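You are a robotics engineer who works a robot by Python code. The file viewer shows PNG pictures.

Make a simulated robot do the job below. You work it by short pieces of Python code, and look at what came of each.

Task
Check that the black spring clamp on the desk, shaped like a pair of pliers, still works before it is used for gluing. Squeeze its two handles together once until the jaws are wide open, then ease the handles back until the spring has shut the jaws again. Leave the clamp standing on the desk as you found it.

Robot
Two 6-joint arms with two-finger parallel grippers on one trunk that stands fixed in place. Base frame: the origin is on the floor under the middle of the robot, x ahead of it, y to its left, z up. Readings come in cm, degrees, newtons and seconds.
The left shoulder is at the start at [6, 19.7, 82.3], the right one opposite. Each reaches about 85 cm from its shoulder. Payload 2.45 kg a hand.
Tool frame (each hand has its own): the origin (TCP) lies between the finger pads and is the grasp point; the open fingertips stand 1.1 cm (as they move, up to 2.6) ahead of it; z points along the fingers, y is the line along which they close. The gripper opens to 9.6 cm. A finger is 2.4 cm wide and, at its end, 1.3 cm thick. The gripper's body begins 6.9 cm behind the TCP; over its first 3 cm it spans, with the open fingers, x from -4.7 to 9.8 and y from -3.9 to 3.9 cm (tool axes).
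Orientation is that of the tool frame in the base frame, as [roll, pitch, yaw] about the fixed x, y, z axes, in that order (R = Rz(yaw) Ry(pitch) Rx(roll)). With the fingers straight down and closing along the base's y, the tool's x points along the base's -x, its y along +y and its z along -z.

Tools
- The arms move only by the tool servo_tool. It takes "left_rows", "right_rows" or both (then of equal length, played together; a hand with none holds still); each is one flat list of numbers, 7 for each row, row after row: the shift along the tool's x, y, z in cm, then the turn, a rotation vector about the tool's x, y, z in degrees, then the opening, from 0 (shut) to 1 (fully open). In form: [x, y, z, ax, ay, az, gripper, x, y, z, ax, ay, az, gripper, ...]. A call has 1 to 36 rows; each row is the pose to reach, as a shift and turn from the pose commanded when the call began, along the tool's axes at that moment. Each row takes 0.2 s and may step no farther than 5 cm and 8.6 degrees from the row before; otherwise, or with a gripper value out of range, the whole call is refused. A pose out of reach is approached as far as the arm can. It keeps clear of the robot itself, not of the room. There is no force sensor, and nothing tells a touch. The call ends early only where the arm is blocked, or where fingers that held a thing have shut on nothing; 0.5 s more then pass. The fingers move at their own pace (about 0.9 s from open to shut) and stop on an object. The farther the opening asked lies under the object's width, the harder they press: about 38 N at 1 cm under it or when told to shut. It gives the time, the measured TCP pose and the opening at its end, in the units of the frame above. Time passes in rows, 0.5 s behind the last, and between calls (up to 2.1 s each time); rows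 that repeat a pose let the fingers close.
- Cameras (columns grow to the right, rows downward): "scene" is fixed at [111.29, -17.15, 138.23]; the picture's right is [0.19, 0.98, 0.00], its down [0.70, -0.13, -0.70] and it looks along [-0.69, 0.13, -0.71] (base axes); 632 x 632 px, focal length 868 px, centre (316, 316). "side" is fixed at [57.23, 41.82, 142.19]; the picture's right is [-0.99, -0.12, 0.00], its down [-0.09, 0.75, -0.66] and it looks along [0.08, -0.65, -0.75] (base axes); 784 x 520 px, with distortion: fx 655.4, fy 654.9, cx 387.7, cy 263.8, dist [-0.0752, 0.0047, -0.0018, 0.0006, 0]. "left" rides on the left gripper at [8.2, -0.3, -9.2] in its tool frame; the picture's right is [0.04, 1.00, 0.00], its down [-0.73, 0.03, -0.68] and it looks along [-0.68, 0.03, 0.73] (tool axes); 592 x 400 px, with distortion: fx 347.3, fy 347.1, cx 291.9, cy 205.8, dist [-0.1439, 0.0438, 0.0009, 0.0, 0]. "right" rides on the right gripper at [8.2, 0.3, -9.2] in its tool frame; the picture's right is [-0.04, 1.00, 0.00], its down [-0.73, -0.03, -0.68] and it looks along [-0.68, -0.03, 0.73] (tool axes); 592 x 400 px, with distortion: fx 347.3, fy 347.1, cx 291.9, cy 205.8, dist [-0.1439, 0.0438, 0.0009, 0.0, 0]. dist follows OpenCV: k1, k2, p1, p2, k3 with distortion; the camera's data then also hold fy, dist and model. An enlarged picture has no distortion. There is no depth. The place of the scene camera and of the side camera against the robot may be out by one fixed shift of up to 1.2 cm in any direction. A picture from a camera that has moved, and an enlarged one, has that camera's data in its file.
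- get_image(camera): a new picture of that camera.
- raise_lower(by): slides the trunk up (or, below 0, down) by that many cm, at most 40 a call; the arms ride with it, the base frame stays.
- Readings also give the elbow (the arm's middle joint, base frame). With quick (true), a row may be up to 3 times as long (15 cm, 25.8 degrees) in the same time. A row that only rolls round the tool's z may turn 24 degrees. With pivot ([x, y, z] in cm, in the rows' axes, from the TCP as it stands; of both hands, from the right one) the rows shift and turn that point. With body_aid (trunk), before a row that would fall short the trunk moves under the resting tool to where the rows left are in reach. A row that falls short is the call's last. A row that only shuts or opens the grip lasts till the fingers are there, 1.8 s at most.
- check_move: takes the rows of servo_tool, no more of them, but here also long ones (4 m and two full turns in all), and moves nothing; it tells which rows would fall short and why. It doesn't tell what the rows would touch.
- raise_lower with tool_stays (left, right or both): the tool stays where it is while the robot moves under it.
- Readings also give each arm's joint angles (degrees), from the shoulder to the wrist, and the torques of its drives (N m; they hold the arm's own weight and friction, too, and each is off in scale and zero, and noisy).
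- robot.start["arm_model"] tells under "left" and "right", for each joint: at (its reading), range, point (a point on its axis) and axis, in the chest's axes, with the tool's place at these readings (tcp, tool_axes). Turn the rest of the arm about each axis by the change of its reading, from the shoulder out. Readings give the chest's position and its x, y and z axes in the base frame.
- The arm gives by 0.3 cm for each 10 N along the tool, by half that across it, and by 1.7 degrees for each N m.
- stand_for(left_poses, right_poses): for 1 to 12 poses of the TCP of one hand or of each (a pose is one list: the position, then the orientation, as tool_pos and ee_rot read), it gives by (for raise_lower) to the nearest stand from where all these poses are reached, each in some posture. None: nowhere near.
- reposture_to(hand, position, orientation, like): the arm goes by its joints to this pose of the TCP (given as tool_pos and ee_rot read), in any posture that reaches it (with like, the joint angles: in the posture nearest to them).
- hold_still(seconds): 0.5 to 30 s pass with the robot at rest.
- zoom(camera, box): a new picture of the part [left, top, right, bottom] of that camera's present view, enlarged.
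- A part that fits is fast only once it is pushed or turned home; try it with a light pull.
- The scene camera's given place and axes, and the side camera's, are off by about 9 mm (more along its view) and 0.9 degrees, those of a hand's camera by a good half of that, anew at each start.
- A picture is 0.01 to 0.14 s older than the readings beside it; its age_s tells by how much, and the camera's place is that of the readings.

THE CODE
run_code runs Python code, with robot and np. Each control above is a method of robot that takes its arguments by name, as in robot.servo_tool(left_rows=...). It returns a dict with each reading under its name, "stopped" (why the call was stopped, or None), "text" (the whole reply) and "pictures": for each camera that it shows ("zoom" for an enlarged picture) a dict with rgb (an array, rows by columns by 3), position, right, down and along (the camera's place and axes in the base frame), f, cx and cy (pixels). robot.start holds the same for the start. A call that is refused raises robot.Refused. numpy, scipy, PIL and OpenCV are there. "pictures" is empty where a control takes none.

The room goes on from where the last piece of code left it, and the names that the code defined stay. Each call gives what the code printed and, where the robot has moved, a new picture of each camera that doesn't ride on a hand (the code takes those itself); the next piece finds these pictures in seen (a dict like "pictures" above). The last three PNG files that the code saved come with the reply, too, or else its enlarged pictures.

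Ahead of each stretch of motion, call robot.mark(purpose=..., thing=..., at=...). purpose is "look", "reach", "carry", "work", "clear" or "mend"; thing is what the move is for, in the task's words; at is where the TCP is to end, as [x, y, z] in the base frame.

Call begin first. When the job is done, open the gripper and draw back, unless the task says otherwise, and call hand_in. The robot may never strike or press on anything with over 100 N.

Request:
begin()

```text
The code runs in /workdir/runs/start0.
clock: 0.0
left_tool_pos: [46.21, 14.22, 95.69]
left_ee_rot: [-180.0, -0.1, 180.0]
left_width: 9.64
left_joint angles: [-23.6, 20.6, 0.0, 73.2, -18.4, 94.3, 23.5]
left_joint torques: [-3.65, -10.74, 0.23, -5.75, -0.04, 0.08, 0.0]
left_elbow: [19.73, 24.08, 112.23]
right_tool_pos: [52.09, -22.02, 100.38]
right_ee_rot: [179.9, 0.1, 180.0]
right_width: 9.59
right_joint angles: [-14.3, 34.8, 0.0, 34.9, -21.3, 114.0, 6.2]
right_joint torques: [-5.54, -14.34, 0.27, -5.49, -0.09, -0.03, 0.07]
right_elbow: [27.27, -23.47, 108.31]
trunk travel left (down, up): [-29.8, 29.2]
chest position: [0.04, 0.09, 82.05]
chest axes: [[1.0, -0.0002, -0.0006], [0.0002, 1.0, 0.0], [0.0006, 0.0, 1.0]]
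at 0 s; pictures: scene, side
```

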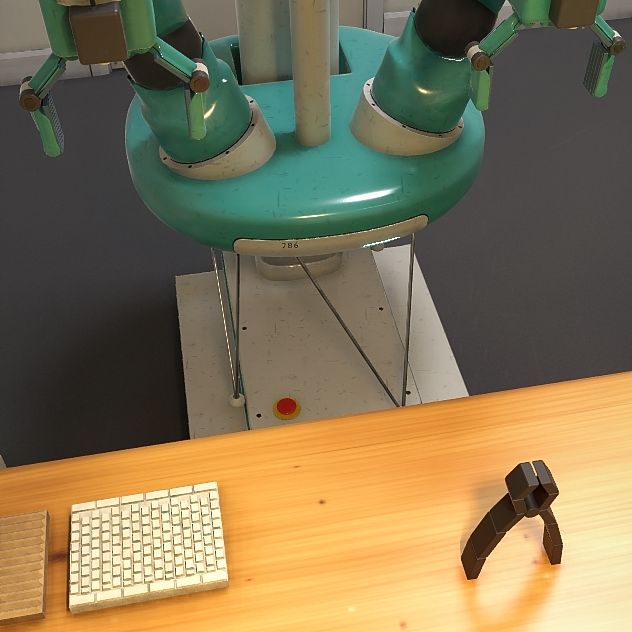

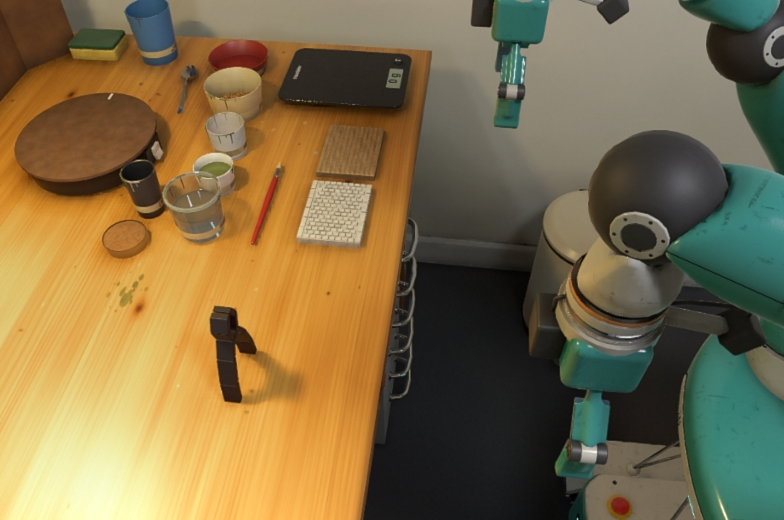

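```python
import cv2
from PIL import Image
print(robot.start.keys())
print(robot.start['arm_model'])
a=robot.zoom(camera='scene',box=[440,440,600,600])
b=robot.zoom(camera='side',box=[170,290,300,420])
for r in (a,b):
    p=r['pictures']['zoom']; print({k:(v if k!='rgb' else v.shape) for k,v in p.items()})
    print(r['text'])
za=a['pictures']['zoom']; zb=b['pictures']['zoom']
Image.fromarray(za['rgb']).save('za.png');Image.fromarray(zb['rgb']).save('zb.png')
c=robot.get_image(camera='left'); Image.fromarray(c['pictures']['left']['rgb']).save('l.png')
print({k:(v if k!='rgb' else v.shape) for k,v in c['pictures']['left'].items()})
```

```text
dict_keys(['stopped', 'text', 'clock', 'left_tool_pos', 'left_ee_rot', 'left_width', 'left_joint angles', 'left_joint torques', 'left_elbow', 'right_tool_pos', 'right_ee_rot', 'right_width', 'right_joint angles', 'right_joint torques', 'right_elbow', 'trunk travel left (down, up)', 'chest position', 'chest axes', 'pictures', 'arm_model'])
{'left': {'at': [-23.57, 20.56, 0.0, 73.23, -18.36, 94.28, 23.48], 'range': [[-129.0, 129.0], [-84.0, 118.0], [0.0, 0.0], [2.0, 147.0], [-164.0, 164.0], [-115.0, 115.0], [-172.0, 172.0]], 'point': [[5.96, 14.3, -14.7], [5.95, 19.72, 0.15], [9.18, 21.62, 9.47], [19.75, 24.38, 30.51], [28.31, 21.87, 34.55], [46.05, 14.16, 36.01], [46.05, 14.16, 29.01]], 'axis': [[-0.0006, 0.3429, 0.9394], [0.4001, 0.861, -0.314], [0.0, 0.0, 0.0], [0.4001, 0.861, -0.314], [-0.9145, 0.3976, -0.0753], [0.3987, 0.9171, 0.0], [-0.0006, 0.0002, 1.0]], 'slides': [False, False, False, False, False, False, False], 'tcp': [46.06, 14.16, 13.85], 'tool_axes': [[-1.0, 0.0002, -0.0006], [0.0002, 1.0, -0.0002], [0.0006, -0.0002, -1.0]]}, 'right': {'at': [-14.32, 34.81, 0.0, 34.85, -21.3, 113.96, 6.22], 'range': [[-129.0, 129.0], [-84.0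, 118.0], [0.0, 0.0], [2.0, 147.0], [-164.0, 164.0], [-115.0, 115.0], [-172.0, 172.0]], 'point': [[5.96, -14.3, -14.7], [5.95, -19.72, 0.15], [11.5, -21.22, 8.39], [27.27, -23.34, 25.95], [34.36, -23.86, 32.68], [51.98, -21.95, 40.57], [51.98, -21.95, 33.57]], 'axis': [[0.0006, 0.3429, -0.9394], [-0.2475, 0.9102, 0.3321], [0.0, 0.0, 0.0], [-0.2475, 0.9102, 0.3321], [0.9083, 0.0986, 0.4066], [-0.108, 0.9941, 0.0003], [0.0006, 0.0004, -1.0]], 'slides': [False, False, False, False, False, False, False], 'tcp': [51.99, -21.94, 18.41], 'tool_axes': [[-1.0, 0.0003, -0.0006], [0.0003, 1.0, 0.0004], [0.0006, 0.0004, -1.0]]}}
{'position': array([111.29, -17.15, 138.23]), 'right': array([0.1857, 0.9826, 0.    ]), 'down': array([ 0.702 , -0.1327, -0.6997]), 'along': array([-0.6875,  0.1299, -0.7145]), 'f': 3429.4, 'cx': -489.8, 'cy': -489.8, 'age_s': 0.022, 'rgb': (632, 632, 3)}
3.95 times; it has an f, cx and cy of its own
{'position': array([ 57.23,  41.82, 142.19]), 'right': array([-0.9922, -0.1246,  0.    ]), 'down': array([-0.0936,  0.7455, -0.66  ]), 'along': array([ 0.0823, -0.6548, -0.7513]), 'f': 2575.5, 'cx': 998.5, 'cy': -103.5, 'age_s': 0.016, 'rgb': (521, 784, 3)}
3.93 times; it has an f, cx and cy of its own
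{'position': array([ 38.01,  13.86, 104.81]), 'right': array([-4.090e-02,  9.991e-01, -3.000e-04]), 'down': array([0.7335, 0.0302, 0.679 ]), 'along': array([ 0.6785,  0.0275, -0.7341]), 'f': 347.3, 'cx': 291.9, 'cy': 205.8, 'fy': 347.1, 'dist': array([-0.1439,  0.0438,  0.0009,  0.    ,  0.    ]), 'model': 'radial', 'age_s': 0.027, 'rgb': (400, 592, 3)}
at 0 s; pictures: za.png, zb.png, l.png
```

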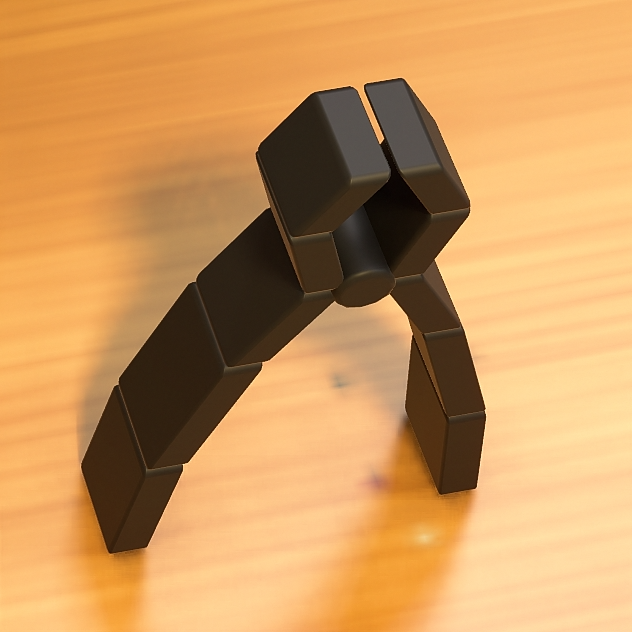

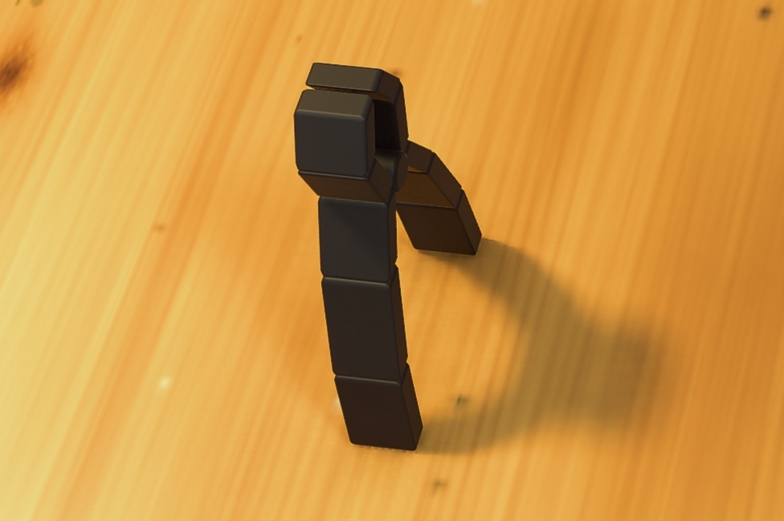

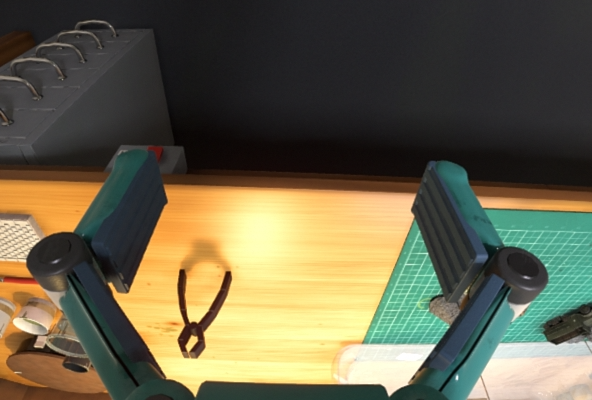

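```python
c=robot.zoom(camera='left',box=[130,260,280,365]); zl=c['pictures']['zoom']
print({k:(v if k!='rgb' else v.shape) for k,v in zl.items()})
Image.fromarray(zl['rgb']).resize((1184,800),Image.LANCZOS).save('zl.png')
c=robot.get_image(camera='right'); Image.fromarray(c['pictures']['right']['rgb']).save('r.png')
```

```text
{'position': array([ 38.01,  13.86, 104.81]), 'right': array([-4.090e-02,  9.991e-01, -3.000e-04]), 'down': array([0.7335, 0.0302, 0.679 ]), 'along': array([ 0.6785,  0.0275, -0.7341]), 'f': 1209.3, 'cx': 616.0, 'cy': -189.5, 'age_s': 0.027, 'rgb': (399, 592, 3)}
at 0 s; pictures: zl.png, r.png
```

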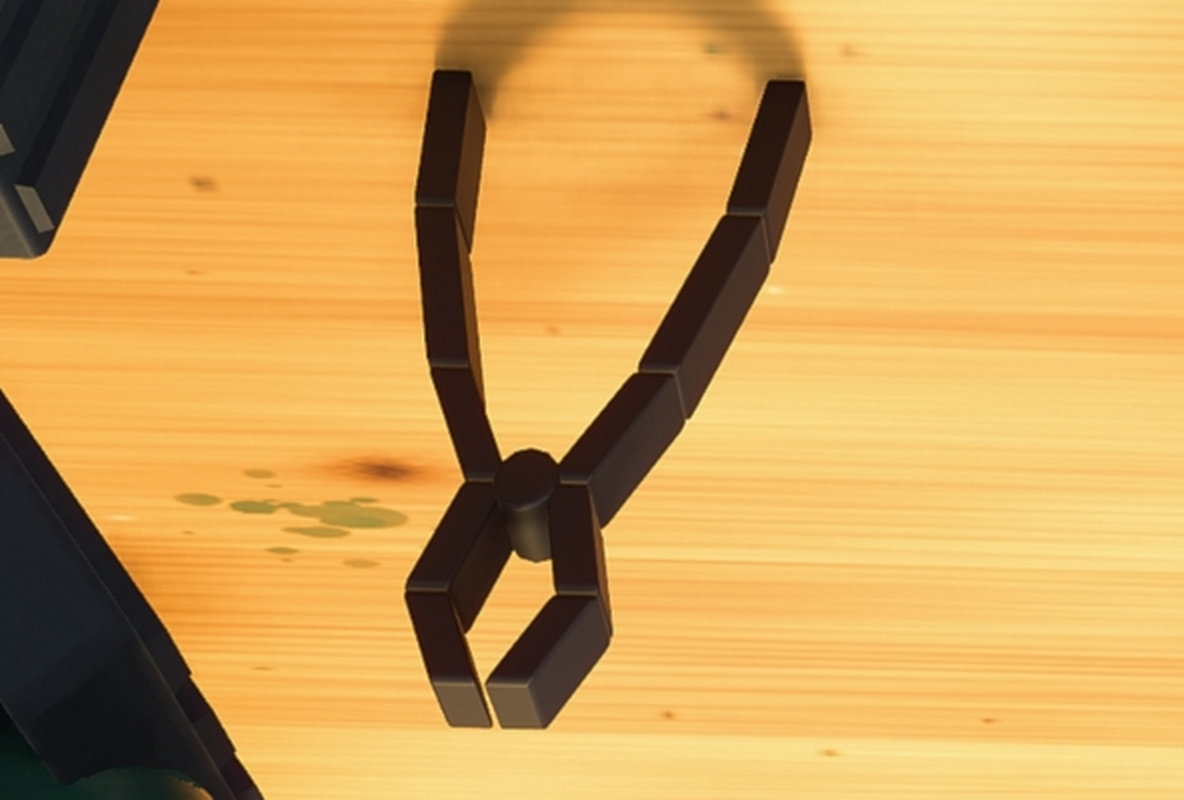

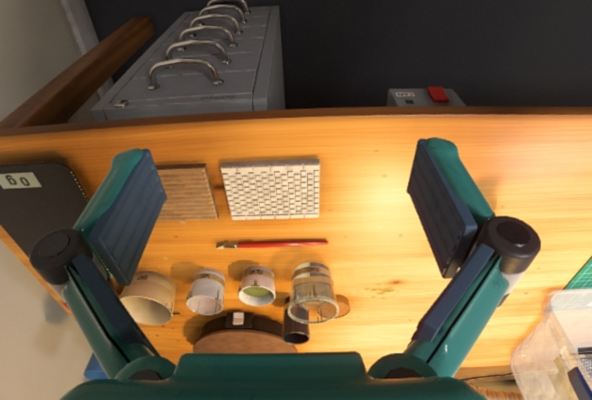

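```python
def ray(p,uv):
    d=p['along']+p['right']*(uv[0]-p['cx'])/p['f']+p['down']*(uv[1]-p['cy'])/p['f']
    return np.array(p['position'],float),d/np.linalg.norm(d)
def tri(rs):
    A=np.zeros((3,3));b=np.zeros(3)
    for o,d in rs:
        M=np.eye(3)-np.outer(d,d);A+=M;b+=M@o
    x=np.linalg.solve(A,b)
    return x,[float(np.round(np.linalg.norm(np.cross(x-o,d)),2)) for o,d in rs]
def proj(p,X):
    v=np.array(X)-p['position'];z=v@p['along']
    return np.array([p['cx']+p['f']*(v@p['right'])/z,p['cy']+p['f']*(v@p['down'])/z])
L=lambda u,v:(u/2,v/2*399/400)
pts={
'foot- out -x':[(za,(82,466)),(zb,(482,237)),(zl,L(435,70))],
'foot- in -x':[(zb,(476,255)),(zl,L(470,70))],
'foot- in +x':[(za,(146,548)),(zb,(414,249)),(zl,L(486,122))],
'foot+ in -x':[(za,(405,409)),(zb,(423,428)),(zl,L(768,81))],
'foot+ out -x':[(zb,(416,450)),(zl,L(805,81))],
'foot+ out +x':[(za,(477,488)),(zb,(351,443)),(zl,L(812,132))],
'k1+ out +x':[(za,(486,411)),(zb,(335,376)),(zl,L(774,262))],
'k1+ out -x':[(zb,(402,379)),(zl,L(764,213))],
'k1- out -x':[(za,(118,385)),(zb,(463,190)),(zl,L(416,205))],
'k2+ out +x':[(za,(463,329)),(zb,(322,277)),(zl,L(689,419))],
'k2+ out -x':[(zb,(391,281)),(zl,L(677,371))],
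'k2- out -x':[(za,(196,282)),(zb,(432,151)),(zl,L(429,365))],
'jaw+ out +x':[(za,(440,167)),(zb,(297,110)),(zl,L(545,728))],
'jaw+ out -x':[(za,(403,78)),(zb,(365,115)),(zl,L(528,685))],
'jaw- out -x':[(za,(317,92)),(zb,(382,69)),(zl,L(434,683))],
'jaw- out +x':[(za,(351,180)),(zb,(313,63)),(zl,L(450,726))],
}
for k,v in pts.items():
    x,e=tri([ray(*q) for q in v]); print(k,np.round(x,2),e)
    if len(v)==3:
        print('     ',[np.round(tri([ray(*v[i]),ray(*v[j])])[0],2) for i,j in((0,1),(0,2),(1,2))])
```

```text
foot- out -x [78.86 -0.18 75.18] [0.95, 0.44, 0.57]
      [array([79.02,  0.14, 75.6 ]), array([78.98, -0.  , 74.99]), array([78.8 , -0.76, 74.89])]
foot- in -x [78.81 -0.08 74.87] [0.06, 0.06]
foot- in +x [80.81  0.51 75.11] [0.98, 0.45, 0.61]
      [array([80.98,  0.83, 75.62]), array([80.91,  0.71, 74.89]), array([80.83, -0.14, 74.71])]
foot+ in -x [78.91  6.58 75.25] [1.03, 0.47, 0.61]
      [array([79.05,  6.89, 75.71]), array([79.1 ,  6.77, 75.06]), array([78.78,  6.01, 74.96])]
foot+ out -x [78.79  6.75 74.94] [0.04, 0.04]
foot+ out +x [80.85  7.32 75.18] [1.07, 0.48, 0.66]
      [array([80.99,  7.64, 75.74]), array([81.01,  7.54, 74.97]), array([80.79,  6.7 , 74.79])]
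k1+ out +x [80.83  6.92 78.28] [1.01, 0.47, 0.61]
      [array([80.96,  7.21, 78.79]), array([80.99,  7.13, 78.09]), array([80.75,  6.34, 77.95])]
k1+ out -x [78.76  6.33 78.14] [0.09, 0.09]
k1- out -x [78.89  0.19 78.29] [0.93, 0.43, 0.54]
      [array([79.03,  0.5 , 78.64]), array([79.05,  0.35, 78.13]), array([78.78, -0.34, 78.08])]
k2+ out +x [80.86  5.77 81.67] [0.97, 0.45, 0.59]
      [array([80.97,  6.07, 82.13]), array([81.01,  5.96, 81.5 ]), array([80.79,  5.21, 81.36])]
k2+ out -x [78.79  5.22 81.53] [0.08, 0.08]
k2- out -x [78.94  1.25 81.71] [0.93, 0.42, 0.57]
      [array([79.08,  1.56, 82.11]), array([79.06,  1.43, 81.54]), array([78.89,  0.68, 81.43])]
jaw+ out +x [80.82  4.24 87.42] [0.89, 0.41, 0.55]
      [array([80.91,  4.54, 87.78]), array([80.99,  4.4 , 87.29]), array([80.75,  3.71, 87.17])]
jaw+ out -x [78.96  4.25 87.5 ] [0.9, 0.42, 0.55]
      [array([79.06,  4.55, 87.87]), array([79.12,  4.42, 87.36]), array([78.88,  3.72, 87.25])]
jaw- out -x [78.94  2.69 87.48] [0.87, 0.41, 0.53]
      [array([79.04,  2.99, 87.82]), array([79.08,  2.85, 87.34]), array([78.87,  2.17, 87.25])]
jaw- out +x [80.81  2.64 87.42] [0.86, 0.36, 0.57]
      [array([80.91,  2.96, 87.79]), array([80.92,  2.79, 87.29]), array([80.83,  2.08, 87.13])]
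at 0 s; pictures: none, as the robot has not moved
```

```python
from scipy.spatial.transform import Rotation as Rot
def Rof(rpy): return Rot.from_euler('xyz',rpy,degrees=True).as_matrix()
def rpyof(R): return Rot.from_matrix(R).as_euler('xyz',degrees=True)
def Rt(t,yaw=0,flip=False):
    t=np.radians(t); z=np.array([np.sin(t),0,-np.cos(t)]); y=np.array([0,-1. if flip else 1.,0]); x=np.cross(y,z)
    return Rot.from_euler('z',yaw,degrees=True).as_matrix()@np.c_[x,y,z]
def row(p0,R0,p,R,g):
    return list(R0.T@(np.array(p)-p0))+list(Rot.from_matrix(R0.T@R).as_rotvec(degrees=True))+[g]
p0=np.array(robot.start['left_tool_pos']);R0=Rof(robot.start['left_ee_rot'])
for t,fl in((40,False),(45,False),(50,False),(60,True),(65,True)):
    R=Rt(t,0,fl);P=[79.6,3.1,78.4]
    print(t,fl,robot.check_move(left_rows=[float(v) for v in row(p0,R0,P,R,1)])['text'])
    print('   ',robot.stand_for(left_poses=[P+[float(v) for v in rpyof(R)]])['text'])
def onz(p,uv,z):
    o,d=ray(p,uv);return o+d*(z-o[2])/d[2]
sc=robot.start['pictures']['scene']
print(onz(sc,(10,467),75),onz(sc,(620,373),75))
a=robot.zoom(camera='side',box=[480,270,720,500]); g1=a['pictures']['zoom'];Image.fromarray(g1['rgb']).save('g1.png')
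a=robot.zoom(camera='scene',box=[460,0,632,130]); g2=a['pictures']['zoom'];Image.fromarray(g2['rgb']).save('g2.png')
a=robot.zoom(camera='scene',box=[0,0,230,180]); g3=a['pictures']['zoom'];Image.fromarray(g3['rgb']).save('g3.png')
```

```text
40 False left hand would fall short: row 1 (row 1: the arm is stretched; short by 1.2 cm and 1.0 degrees; the last pose is in reach with the trunk moved by 5.0 cm; with body_aid the robot looks for a place from which the rows are in reach)
    by: None
45 False every row is in reach
    by: None
50 False every row is in reach
    by: 10.0
60 True every row is in reach
    by: 0.0
65 True every row is in reach
    by: 0.0
[ 63.58687788 -35.26015346  75.        ] [63.36356054 21.53488983 75.        ]
at 0 s; pictures: scene, side, g1.png, g2.png, g3.png
```

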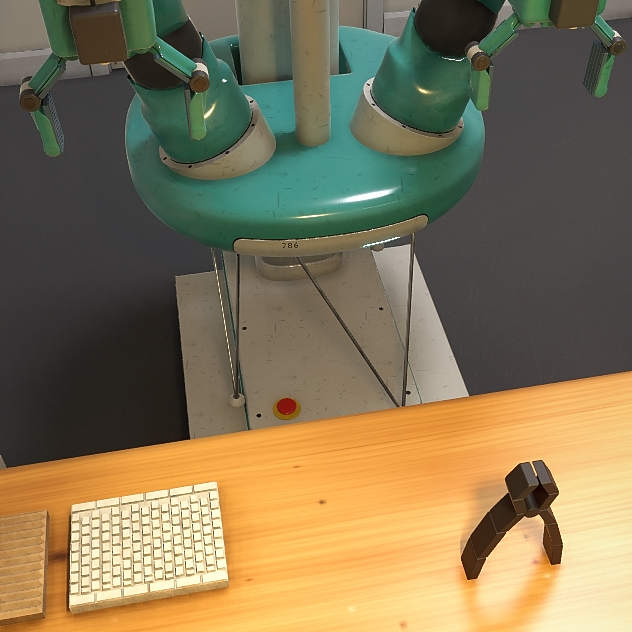

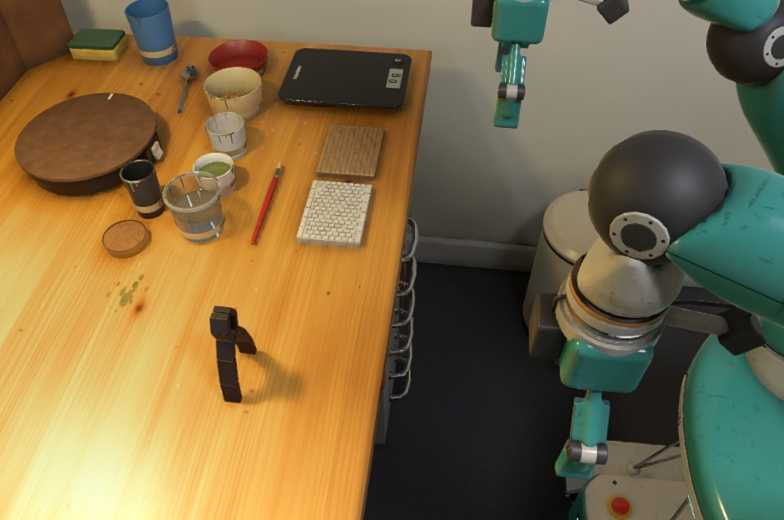

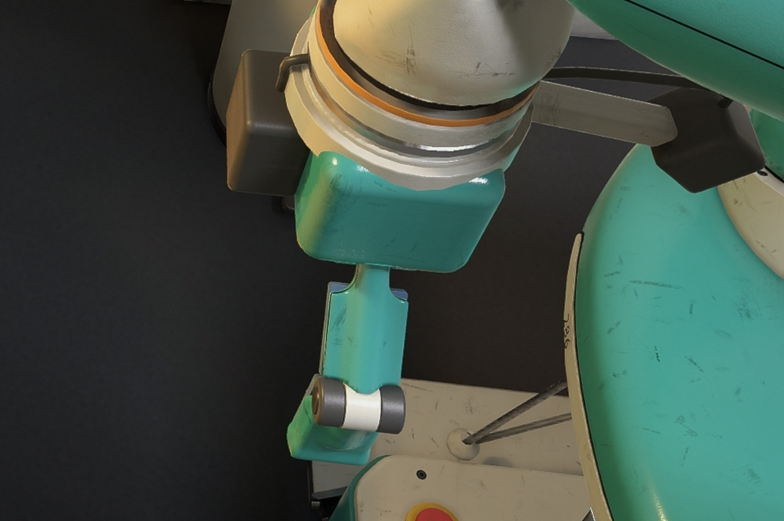

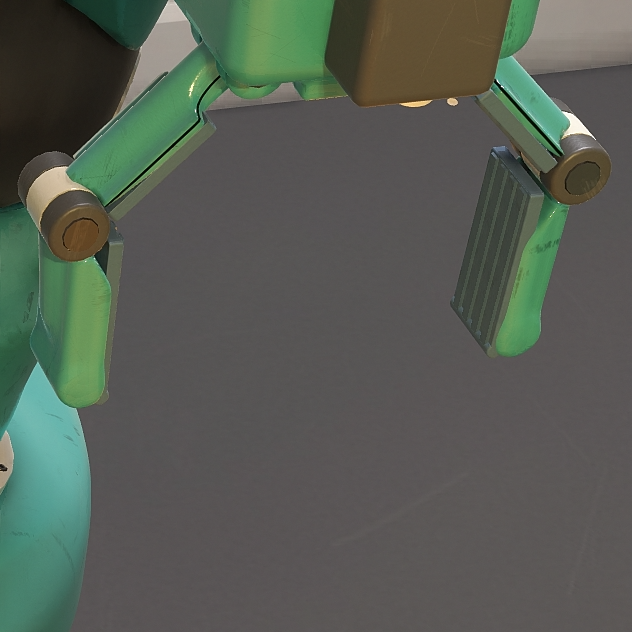

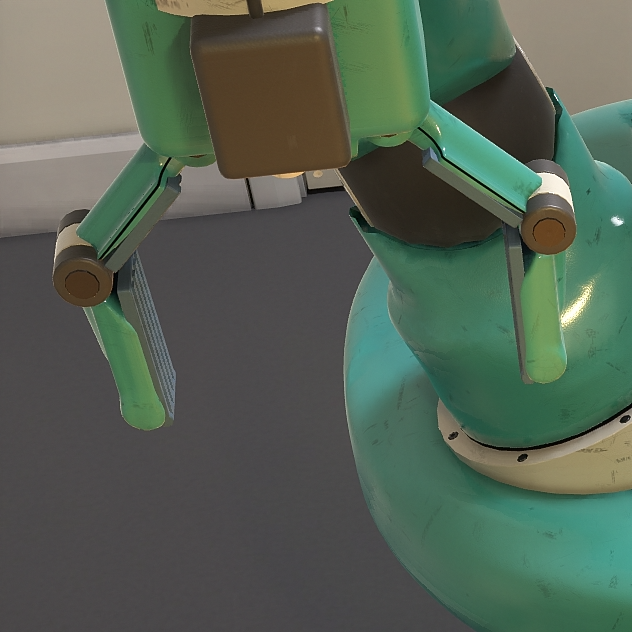

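```python
def Z(cam,box,name=None,s=1):
    p=robot.zoom(camera=cam,box=box)['pictures']['zoom']
    if name:
        im=Image.fromarray(p['rgb']); im.resize((im.width*s,im.height*s),Image.LANCZOS).save(name)
    return p
f1=Z('left',[10,135,260,305],'f1.png',2)
f2=Z('left',[340,145,590,315],'f2.png',2)
s2=Z('side',[440,0,650,140],'s2.png')
```

```text
at 0 s; pictures: f1.png, f2.png, s2.png
```

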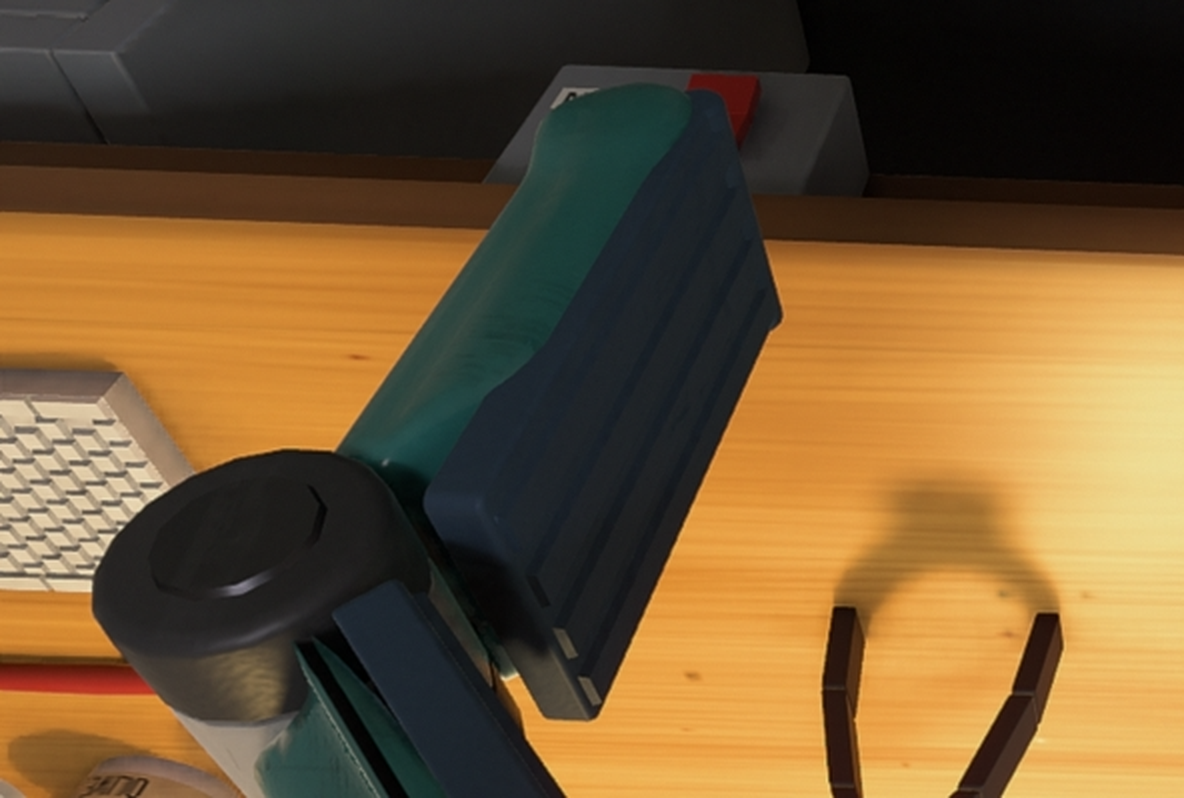

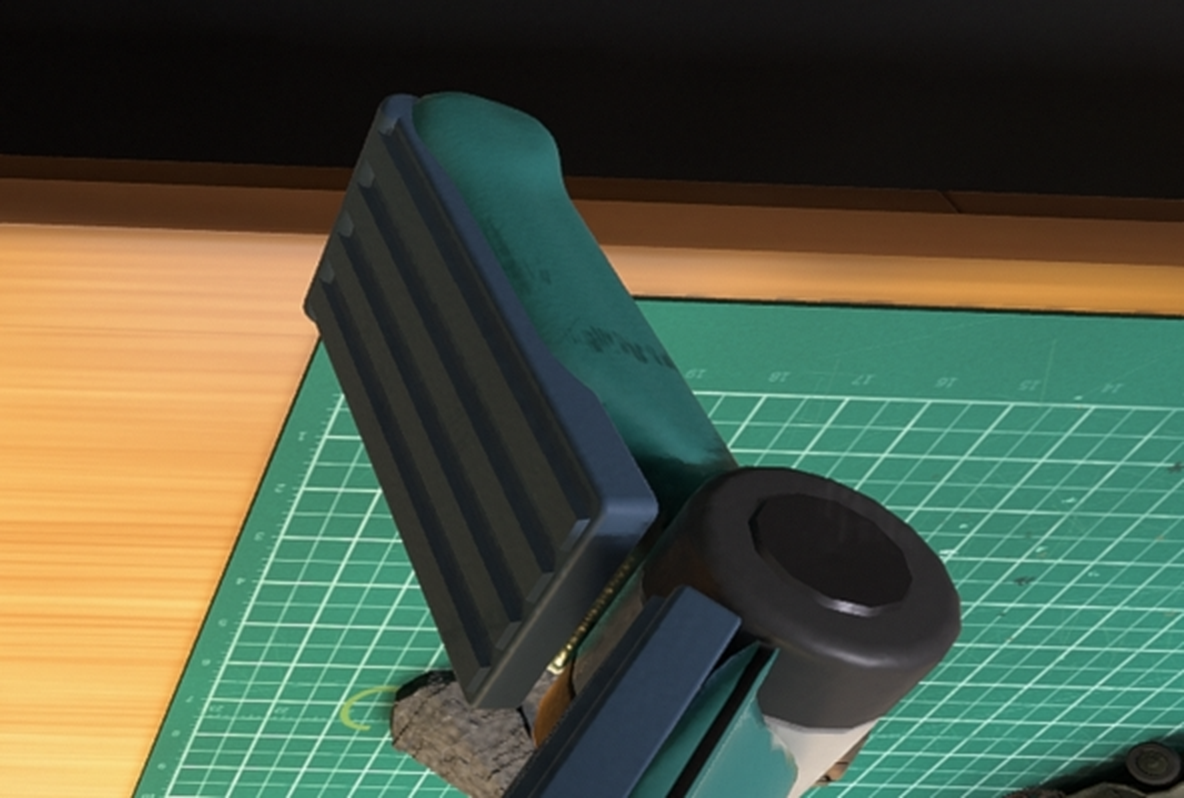

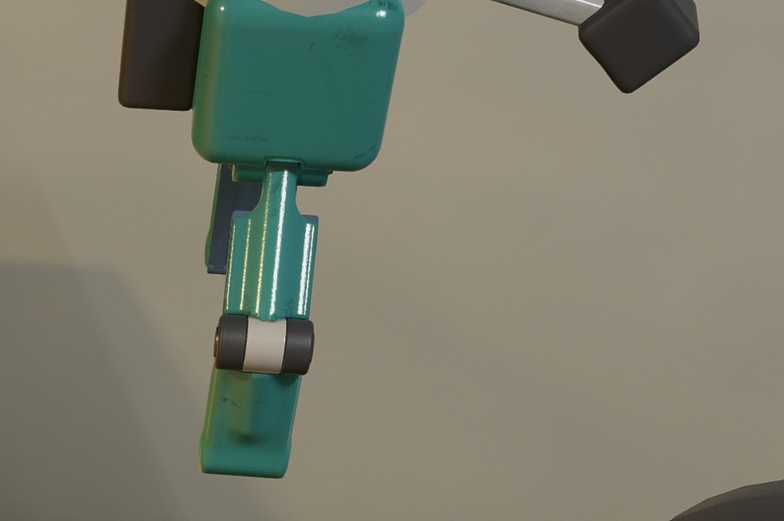

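```python
k1=Z('scene',[50,420,262,632],'k1.png')
k2=Z('side',[260,165,400,258],'k2.png')
k3=Z('right',[200,140,345,238],'k3.png',2)
```

```text
at 0 s; pictures: k1.png, k2.png, k3.png
```

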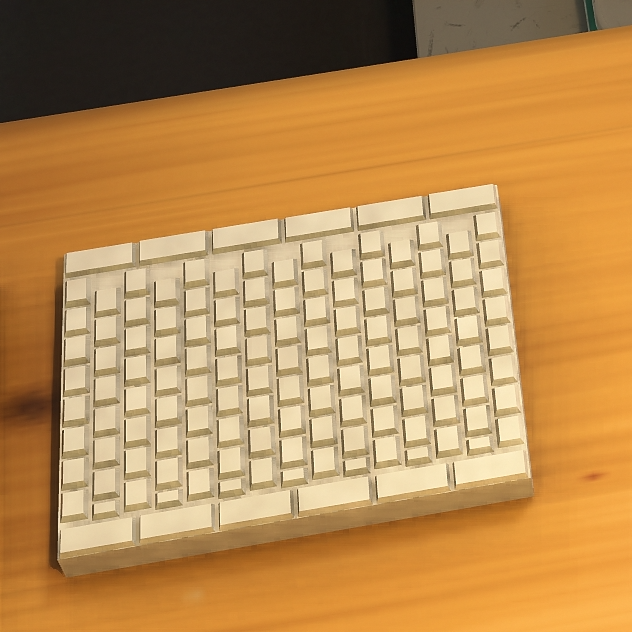

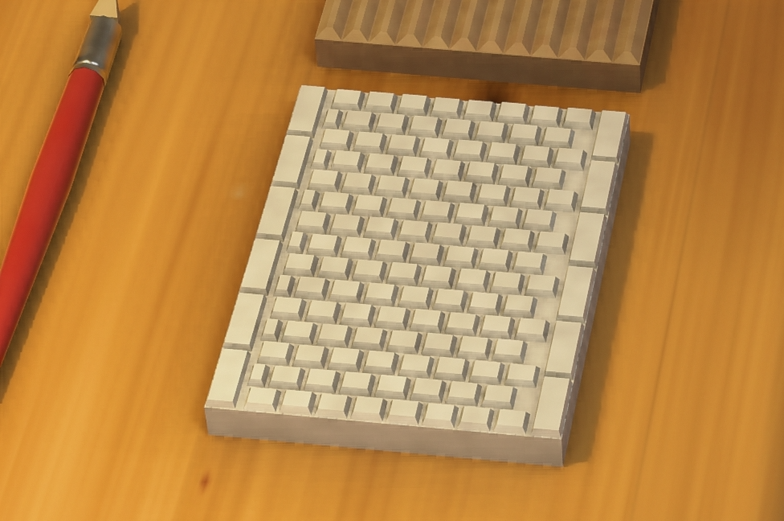

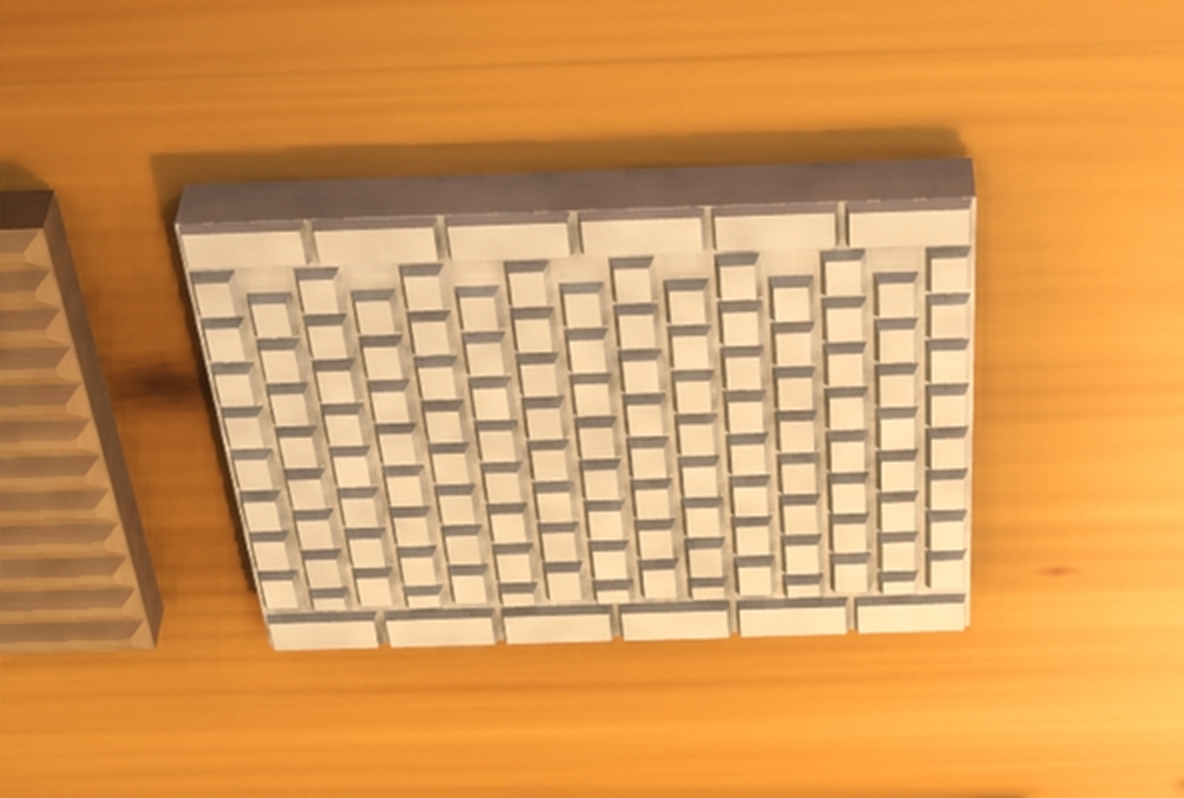

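```python
from scipy.optimize import least_squares
for p in (za,g2,g3,k1,sc): p['cam']='scene'
for p in (zb,g1,s2,k2): p['cam']='side'
for p in (zl,f1,f2): p['cam']='left'
k3['cam']='right'
H=lambda u,v:(u/2,v/2)
pts.update({
'kb -x+y top':[(k1,(497,184)),(k2,(560,437)),(k3,H(976,197)),(f1,H(101,399))],
'kb -x+y bot':[(k2,(563,466)),(k3,H(971,158)),(f1,H(123,372))],
'kb +x+y top':[(k1,(531,477)),(k2,(204,406)),(k3,H(970,625))],
'kb +x+y bot':[(k1,(533,496)),(k2,(209,434))],
'kb -x-y top':[(k1,(63,254)),(k2,(630,113)),(k3,H(175,224))],
'kb +x-y top':[(k1,(58,559)),(k2,(300,87)),(k3,H(271,645))],
'knot1':[(k1,(593,477)),(k2,(205,482)),(k3,H(1056,571))],
'knot2':[(za,(376,481)),(zl,L(719,115))],
'knot3':[(za,(339,381)),(zb,(460,401)),(zl,L(713,48))],
})
pR=np.array(robot.start['right_tool_pos']);RR=Rof(robot.start['right_ee_rot'])
# finger obs: (pic,uv,toolpos,toolR,width,sx,sy,tip?)
fobs=[(f1,H(722,93),p0,R0,9.62,1,-1,1),(f1,H(785,321),p0,R0,9.62,-1,-1,1),(f1,H(595,722),p0,R0,9.62,-1,-1,0),(f1,H(484,500),p0,R0,9.62,1,-1,0),
(f2,H(386,96),p0,R0,9.62,1,1,1),(f2,H(302,312),p0,R0,9.62,-1,1,1),(f2,H(472,710),p0,R0,9.62,-1,1,0),(f2,H(606,505),p0,R0,9.62,1,1,0),
(g2,(450,306),p0,R0,9.62,1,1,1),(g2,(489,357),p0,R0,9.62,-1,1,1),(g2,(493,147),p0,R0,9.62,1,1,0),(g2,(530,196),p0,R0,9.62,-1,1,0),(g2,(108,404),p0,R0,9.62,-1,-1,1),(g2,(124,237),p0,R0,9.62,-1,-1,0),
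(g3,(174,426),pR,RR,9.62,-1,-1,1),(g3,(177,373),pR,RR,9.62,1,-1,1),(g3,(523,383),pR,RR,9.62,-1,1,1),
(s2,(207,273),pR,RR,9.62,-1,-1,1)]
cams=['scene','side','left','right']
def corr(p,c):
    B=np.c_[p['right'],p['down'],p['along']]
    B2=B@Rot.from_rotvec(c[3:],degrees=True).as_matrix()
    q=dict(p);q['position']=np.array(p['position'])+B@c[:3];q['right'],q['down'],q['along']=B2.T
    return q
def BA():
    global C,X,G
    names=list(pts)
    x0=np.r_[np.zeros(24),[1.15,1.1,-2.8],np.concatenate([tri([ray(*q) for q in pts[k]])[0] for k in names])]
    def un(x): return {c:x[6*i:6*i+6] for i,c in enumerate(cams)},x[24:27],{k:x[27+3*i:30+3*i] for i,k in enumerate(names)}
    def f(x):
        C,G,X=un(x);r=[]
        for c in cams:
            s=1 if c in('scene','side') else .5
            r+=list(C[c][:3]/(0.7*s))+list(C[c][3:]/(0.6*s))
        r+=[(G[0]-1.17)/.07,(G[1]-1.1)/.07,(G[2]+2.8)/1]
        cache={}
        def cp(p):
            if id(p) not in cache: cache[id(p)]=corr(p,C[p['cam']])
            return cache[id(p)]
        for k in names:
            for p,uv in pts[k]: r+=list((proj(cp(p),X[k])-uv)/p.get('sig',2))
        for p,uv,tp,tR,w,sx,sy,tip in fobs:
            r+=list((proj(cp(p),tp+tR@np.array([sx*G[0],sy*w/2,G[1] if tip else G[2]]))-uv)/4)
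        zs=[X[k][2] for k in names if k.startswith(('foot','knot')) or k.endswith('bot')]
        r+=list((np.array(zs)-np.mean(zs))/.1)
        return np.array(r)
    s=least_squares(f,x0,loss='soft_l1'); C,G,X=un(s.x)
    cov=np.linalg.inv(s.jac.T@s.jac)
    print('cost',s.cost,len(s.fun),'G',G.round(2),'sd',np.sqrt(np.diag(cov))[27:30].round(2))
    for c in cams: print(c,C[c].round(2))
    for k in names: print(k,X[k].round(2),[float(np.linalg.norm(proj(corr(p,C[p['cam']]),X[k])-uv).round(1)) for p,uv in pts[k]])
BA()
def ony(p,uv,y):
    o,d=ray(corr(p,C[p['cam']]),uv);return o+d*(y-o[1])/d[1]
for uv in((628,94),(699,42),(579,30)): print('cam',(RR.T@(ony(s2,uv,pR[1]+1.5)-pR)).round(2))
for uv in((119,105),(190,110)): print('box',(RR.T@(ony(s2,uv,pR[1]+1.6)-pR)).round(2))
for uv in((193,160),(378,170)): print('body',(RR.T@(ony(s2,uv,pR[1]+3.8)-pR)).round(2))
for uv in((695,193),(765,165),(745,105)): print('camL',(R0.T@(ony(g1,uv,p0[1]+1.0)-p0)).round(2))
```

```text
cost 21.742046098599605 214 G [ 1.19  1.09 -3.23] sd [0.12 0.11 0.16]
scene [ 0.21  0.06  0.87 -0.24 -1.24  0.56]
side [-0.38  0.31  0.38  0.1   0.15 -0.01]
left [ 0.12  0.01  0.46  0.02 -0.38 -0.15]
right [ 0.16  0.22 -0.06 -0.08  0.04 -0.  ]
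foot- out -x [78.95 -0.86 74.66] [0.3, 0.9, 1.1]
foot- in -x [78.95 -0.16 74.67] [0.2, 0.4]
foot- in +x [80.89 -0.15 74.63] [0.2, 0.9, 1.3]
foot+ in -x [78.97  5.9  74.66] [0.2, 1.0, 1.5]
foot+ out -x [78.96  6.64 74.67] [0.4, 0.9]
foot+ out +x [80.89  6.67 74.65] [0.8, 0.4, 1.7]
k1+ out +x [80.87  6.28 77.76] [0.3, 0.6, 0.8]
k1+ out -x [78.91  6.24 77.91] [1.0, 1.3]
k1- out -x [78.99 -0.47 77.76] [0.4, 1.6, 2.4]
k2+ out +x [80.91  5.17 81.17] [0.3, 0.6, 0.8]
k2+ out -x [78.93  5.15 81.3 ] [0.9, 1.2]
k2- out -x [79.04  0.64 81.22] [0.4, 0.4, 0.4]
jaw+ out +x [80.89  3.69 86.94] [0.1, 0.1, 0.0]
jaw+ out -x [79.05  3.69 87.  ] [0.5, 1.1, 0.3]
jaw- out -x [79.04  2.13 86.99] [0.3, 0.7, 0.8]
jaw- out +x [80.88  2.1  86.96] [0.8, 2.3, 0.9]
kb -x+y top [ 68.89 -19.16  75.75] [0.7, 1.0, 1.1, 1.6]
kb -x+y bot [ 68.89 -19.19  74.68] [0.9, 0.6, 1.5]
kb +x+y top [ 77.89 -19.17  75.71] [0.4, 0.2, 0.5]
kb +x+y bot [ 77.88 -19.21  74.65] [0.5, 0.4]
kb -x-y top [ 68.84 -31.21  75.79] [0.3, 0.4, 0.1]
kb +x-y top [ 77.87 -31.19  75.74] [0.1, 0.3, 0.3]
knot1 [ 77.64 -17.6   74.65] [0.5, 0.7, 0.7]
knot2 [80.36  4.77 74.63] [0.5, 1.1]
knot3 [78.1   4.84 74.61] [0.9, 1.4, 0.2]
cam [ 9.05  1.52 -9.13]
cam [ 10.5    1.52 -10.71]
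cam [  7.32   1.52 -10.83]
box [-4.68  1.61 -7.89]
box [-2.69  1.61 -7.89]
body [-2.54  3.81 -7.61]
body [ 2.48  3.81 -7.68]
camL [ 9.07  1.   -9.49]
camL [ 10.36   1.   -11.21]
camL [  8.7    1.   -13.86]
at 0 s; pictures: none, as the robot has not moved
```

```python
def onx(p,uv,x):
    o,d=ray(corr(p,C[p['cam']]),uv);return o+d*(x-o[0])/d[0]
for n,uv in (('kn-',(83,284)),('kn+',(549,233)),('pad- lo',(116,272)),('pad- hi',(181,190)),('pad+ lo',(516,228)),('pad+ hi',(423,165))):
    print(n,(RR.T@(onx(g3,uv,pR[0]+1.2)-pR)).round(2))
for n,uv in (('kn-',(82,235)),('kn+',(583,178)),('pad- lo',(116,222)),('pad- hi',(216,131)),('pad+ lo',(546,173)),('pad+ hi',(477,101))):
    print(n,(R0.T@(onx(g2,uv,p0[0]+1.2)-p0)).round(2))
M=robot.start['arm_model']['left']
def fk(q):
    P=np.array(M['tcp']);R=np.array(M['tool_axes']).T
    for i in range(6,-1,-1):
        a=np.array(M['axis'][i])
        if not a.any(): continue
        Q=Rot.from_rotvec(a/np.linalg.norm(a)*(q[i]-M['at'][i]),degrees=True).as_matrix()
        P=Q@(P-M['point'][i])+M['point'][i];R=Q@R
    return P+np.array(robot.start['chest position']),R
def ik(P,R,q0):
    def f(q):
        p,r=fk(q);return np.r_[p-P,Rot.from_matrix(R.T@r).as_rotvec(degrees=True)*.3,q[2]]
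    s=least_squares(f,q0);return s.x,s.cost
TILT=52;Rg=Rt(TILT);Pg=np.array([79.7,2.89,77.7]);Ppre=Pg-6*Rg[:,2]
print(Ppre,robot.stand_for(left_poses=[[float(v) for v in np.r_[Pg,rpyof(Rg)]]])['text'])
N=14;rows=[];q=np.array(M['at'])
c1=p0+np.array([10,-6,-1.]);c2=Ppre-8*Rg[:,2]
for i in range(1,N+1):
    u=i/N;s=u*u*(3-2*u)
    P=(1-s)**3*p0+3*(1-s)**2*s*c1+3*(1-s)*s*s*c2+s**3*Ppre;R=Rt(TILT*s)
    q,c=ik(P,R,q);print(P.round(1),q.round(0),round(c,3))
    rows+=row(p0,R0,P,R,1-0.06*s)
print(ik(Pg,Rg,q))
rows=[float(v) for v in rows]
print(robot.check_move(left_rows=rows+[float(v) for v in row(p0,R0,Pg,Rg,.94)])['text'])
```

```text
kn- [-1.21 -6.13 -3.47]
kn+ [-1.21  6.1  -3.38]
pad- lo [-1.21 -5.22 -3.7 ]
pad- hi [-1.21 -3.06 -5.82]
pad+ lo [-1.21  5.25 -3.64]
pad+ hi [-1.21  3.11 -5.76]
kn- [-1.19 -6.12 -3.55]
kn+ [-1.19  6.13 -3.53]
pad- lo [-1.19 -5.33 -3.79]
pad- hi [-1.19 -3.23 -5.81]
pad+ lo [-1.19  5.16 -3.77]
pad+ hi [-1.19  3.01 -5.83]
[74.97193548  2.89       81.39396885] by: 10.0
[46.6 14.  95.6] [-24.  21.  -0.  73. -19.  93.  24.] 0.0
[47.9 13.2 95.5] [-24.  22.  -0.  72. -19.  91.  24.] 0.0
[49.8 12.1 95. ] [-25.  24.   0.  71. -21.  88.  25.] 0.0
[52.4 10.8 94.3] [-25.  27.   0.  69. -23.  83.  26.] 0.0
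[55.4  9.3 93.2] [-26.  30.   0.  68. -25.  77.  28.] 0.0
[58.6  7.7 91.7] [-26.  33.   0.  68. -28.  70.  30.] 0.0
[62.   6.3 90. ] [-26.  37.   0.  67. -32.  63.  32.] 0.0
[65.2  5.1 88.2] [-25.  40.   0.  67. -36.  55.  36.] 0.0
[68.1  4.1 86.3] [-24.  44.  -0.  67. -42.  48.  41.] 0.0
[70.6  3.5 84.6] [-24.  47.  -0.  67. -49.  42.  46.] 0.0
[72.5  3.1 83.3] [-23.  49.  -0.  67. -56.  37.  53.] 0.0
[73.9  2.9 82.2] [-22.  51.  -0.  67. -63.  34.  59.] 0.0
[74.7  2.9 81.6] [-22.  53.   0.  67. -68.  32.  63.] 0.0
[75.   2.9 81.4] [-21.  53.   0.  67. -70.  31.  65.] 0.0
(array([-1.86778744e+01,  6.49480352e+01, -1.29127605e-20,  4.87372556e+01,
       -6.03545714e+01,  3.13699899e+01,  5.25451284e+01]), np.float64(4.3044657814746405e-19))
every row is in reach
at 0 s; pictures: scene, side
```

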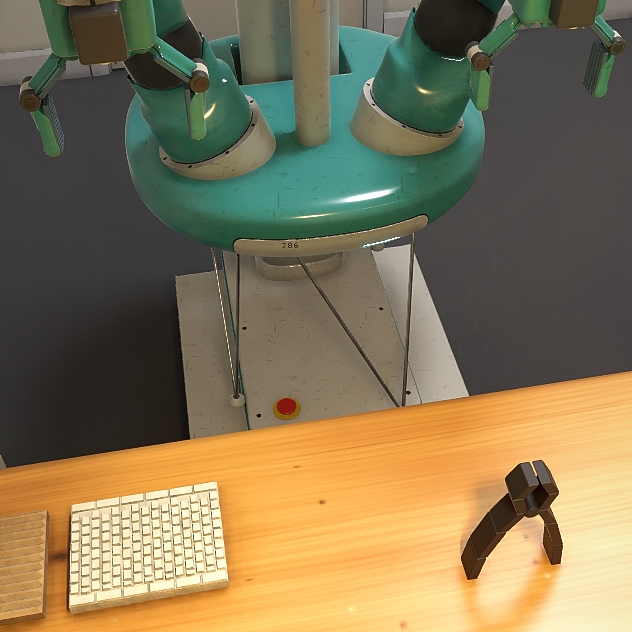

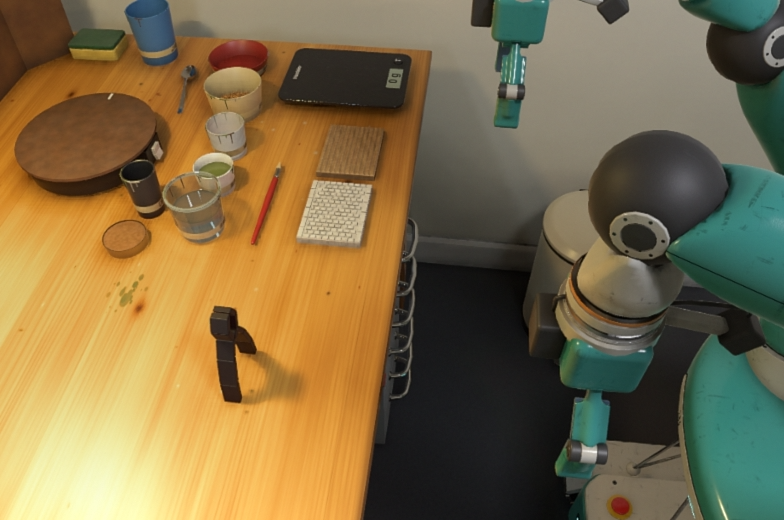

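```python
robot.mark(purpose='reach',thing='the two handles of the black spring clamp',at=[float(v) for v in Pg])
r=robot.servo_tool(left_rows=rows);print(r['text'])
Pc,Rc=Ppre.copy(),Rg.copy(); r1=r
c=robot.get_image(camera='left'); Image.fromarray(c['pictures']['left']['rgb']).resize((1184,800),Image.LANCZOS).save('l.png')
h1=Z('left',[120,150,470,390],'h1.png',2);h1['cam']='left'
e1=Z('scene',[410,400,620,610],'e1.png',2);e1['cam']='scene'
```

```text
clock: 4.0
left_tool_pos: [74.72, 2.94, 81.64]
left_ee_rot: [-179.8, 51.8, -179.8]
left_width: 9.18
left_joint angles: [-21.6, 52.4, 0.0, 67.1, -69.2, 31.4, 64.7]
left_joint torques: [-6.13, -18.99, -0.4, -6.82, -0.52, -0.36, -0.03]
left_elbow: [32.42, 15.72, 102.74]
right_tool_pos: [52.13, -22.03, 100.39]
right_ee_rot: [179.9, 0.0, 180.0]
right_width: 9.59
right_joint angles: [-14.3, 35.0, 0.0, 34.5, -21.3, 114.2, 6.1]
right_joint torques: [-5.48, -14.57, 0.25, -5.26, -0.1, -0.03, 0.05]
right_elbow: [27.41, -23.37, 107.95]
left joints allow a turn about the tool's z of: [240.0, -100.0]
trunk travel left (down, up): [-29.8, 29.2]
chest position: [0.05, 0.09, 82.05]
chest axes: [[1.0, -0.0002, -0.0007], [0.0002, 1.0, 0.0], [0.0007, 0.0, 1.0]]
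at 4 s; pictures: scene, side, l.png, h1.png, e1.png
```

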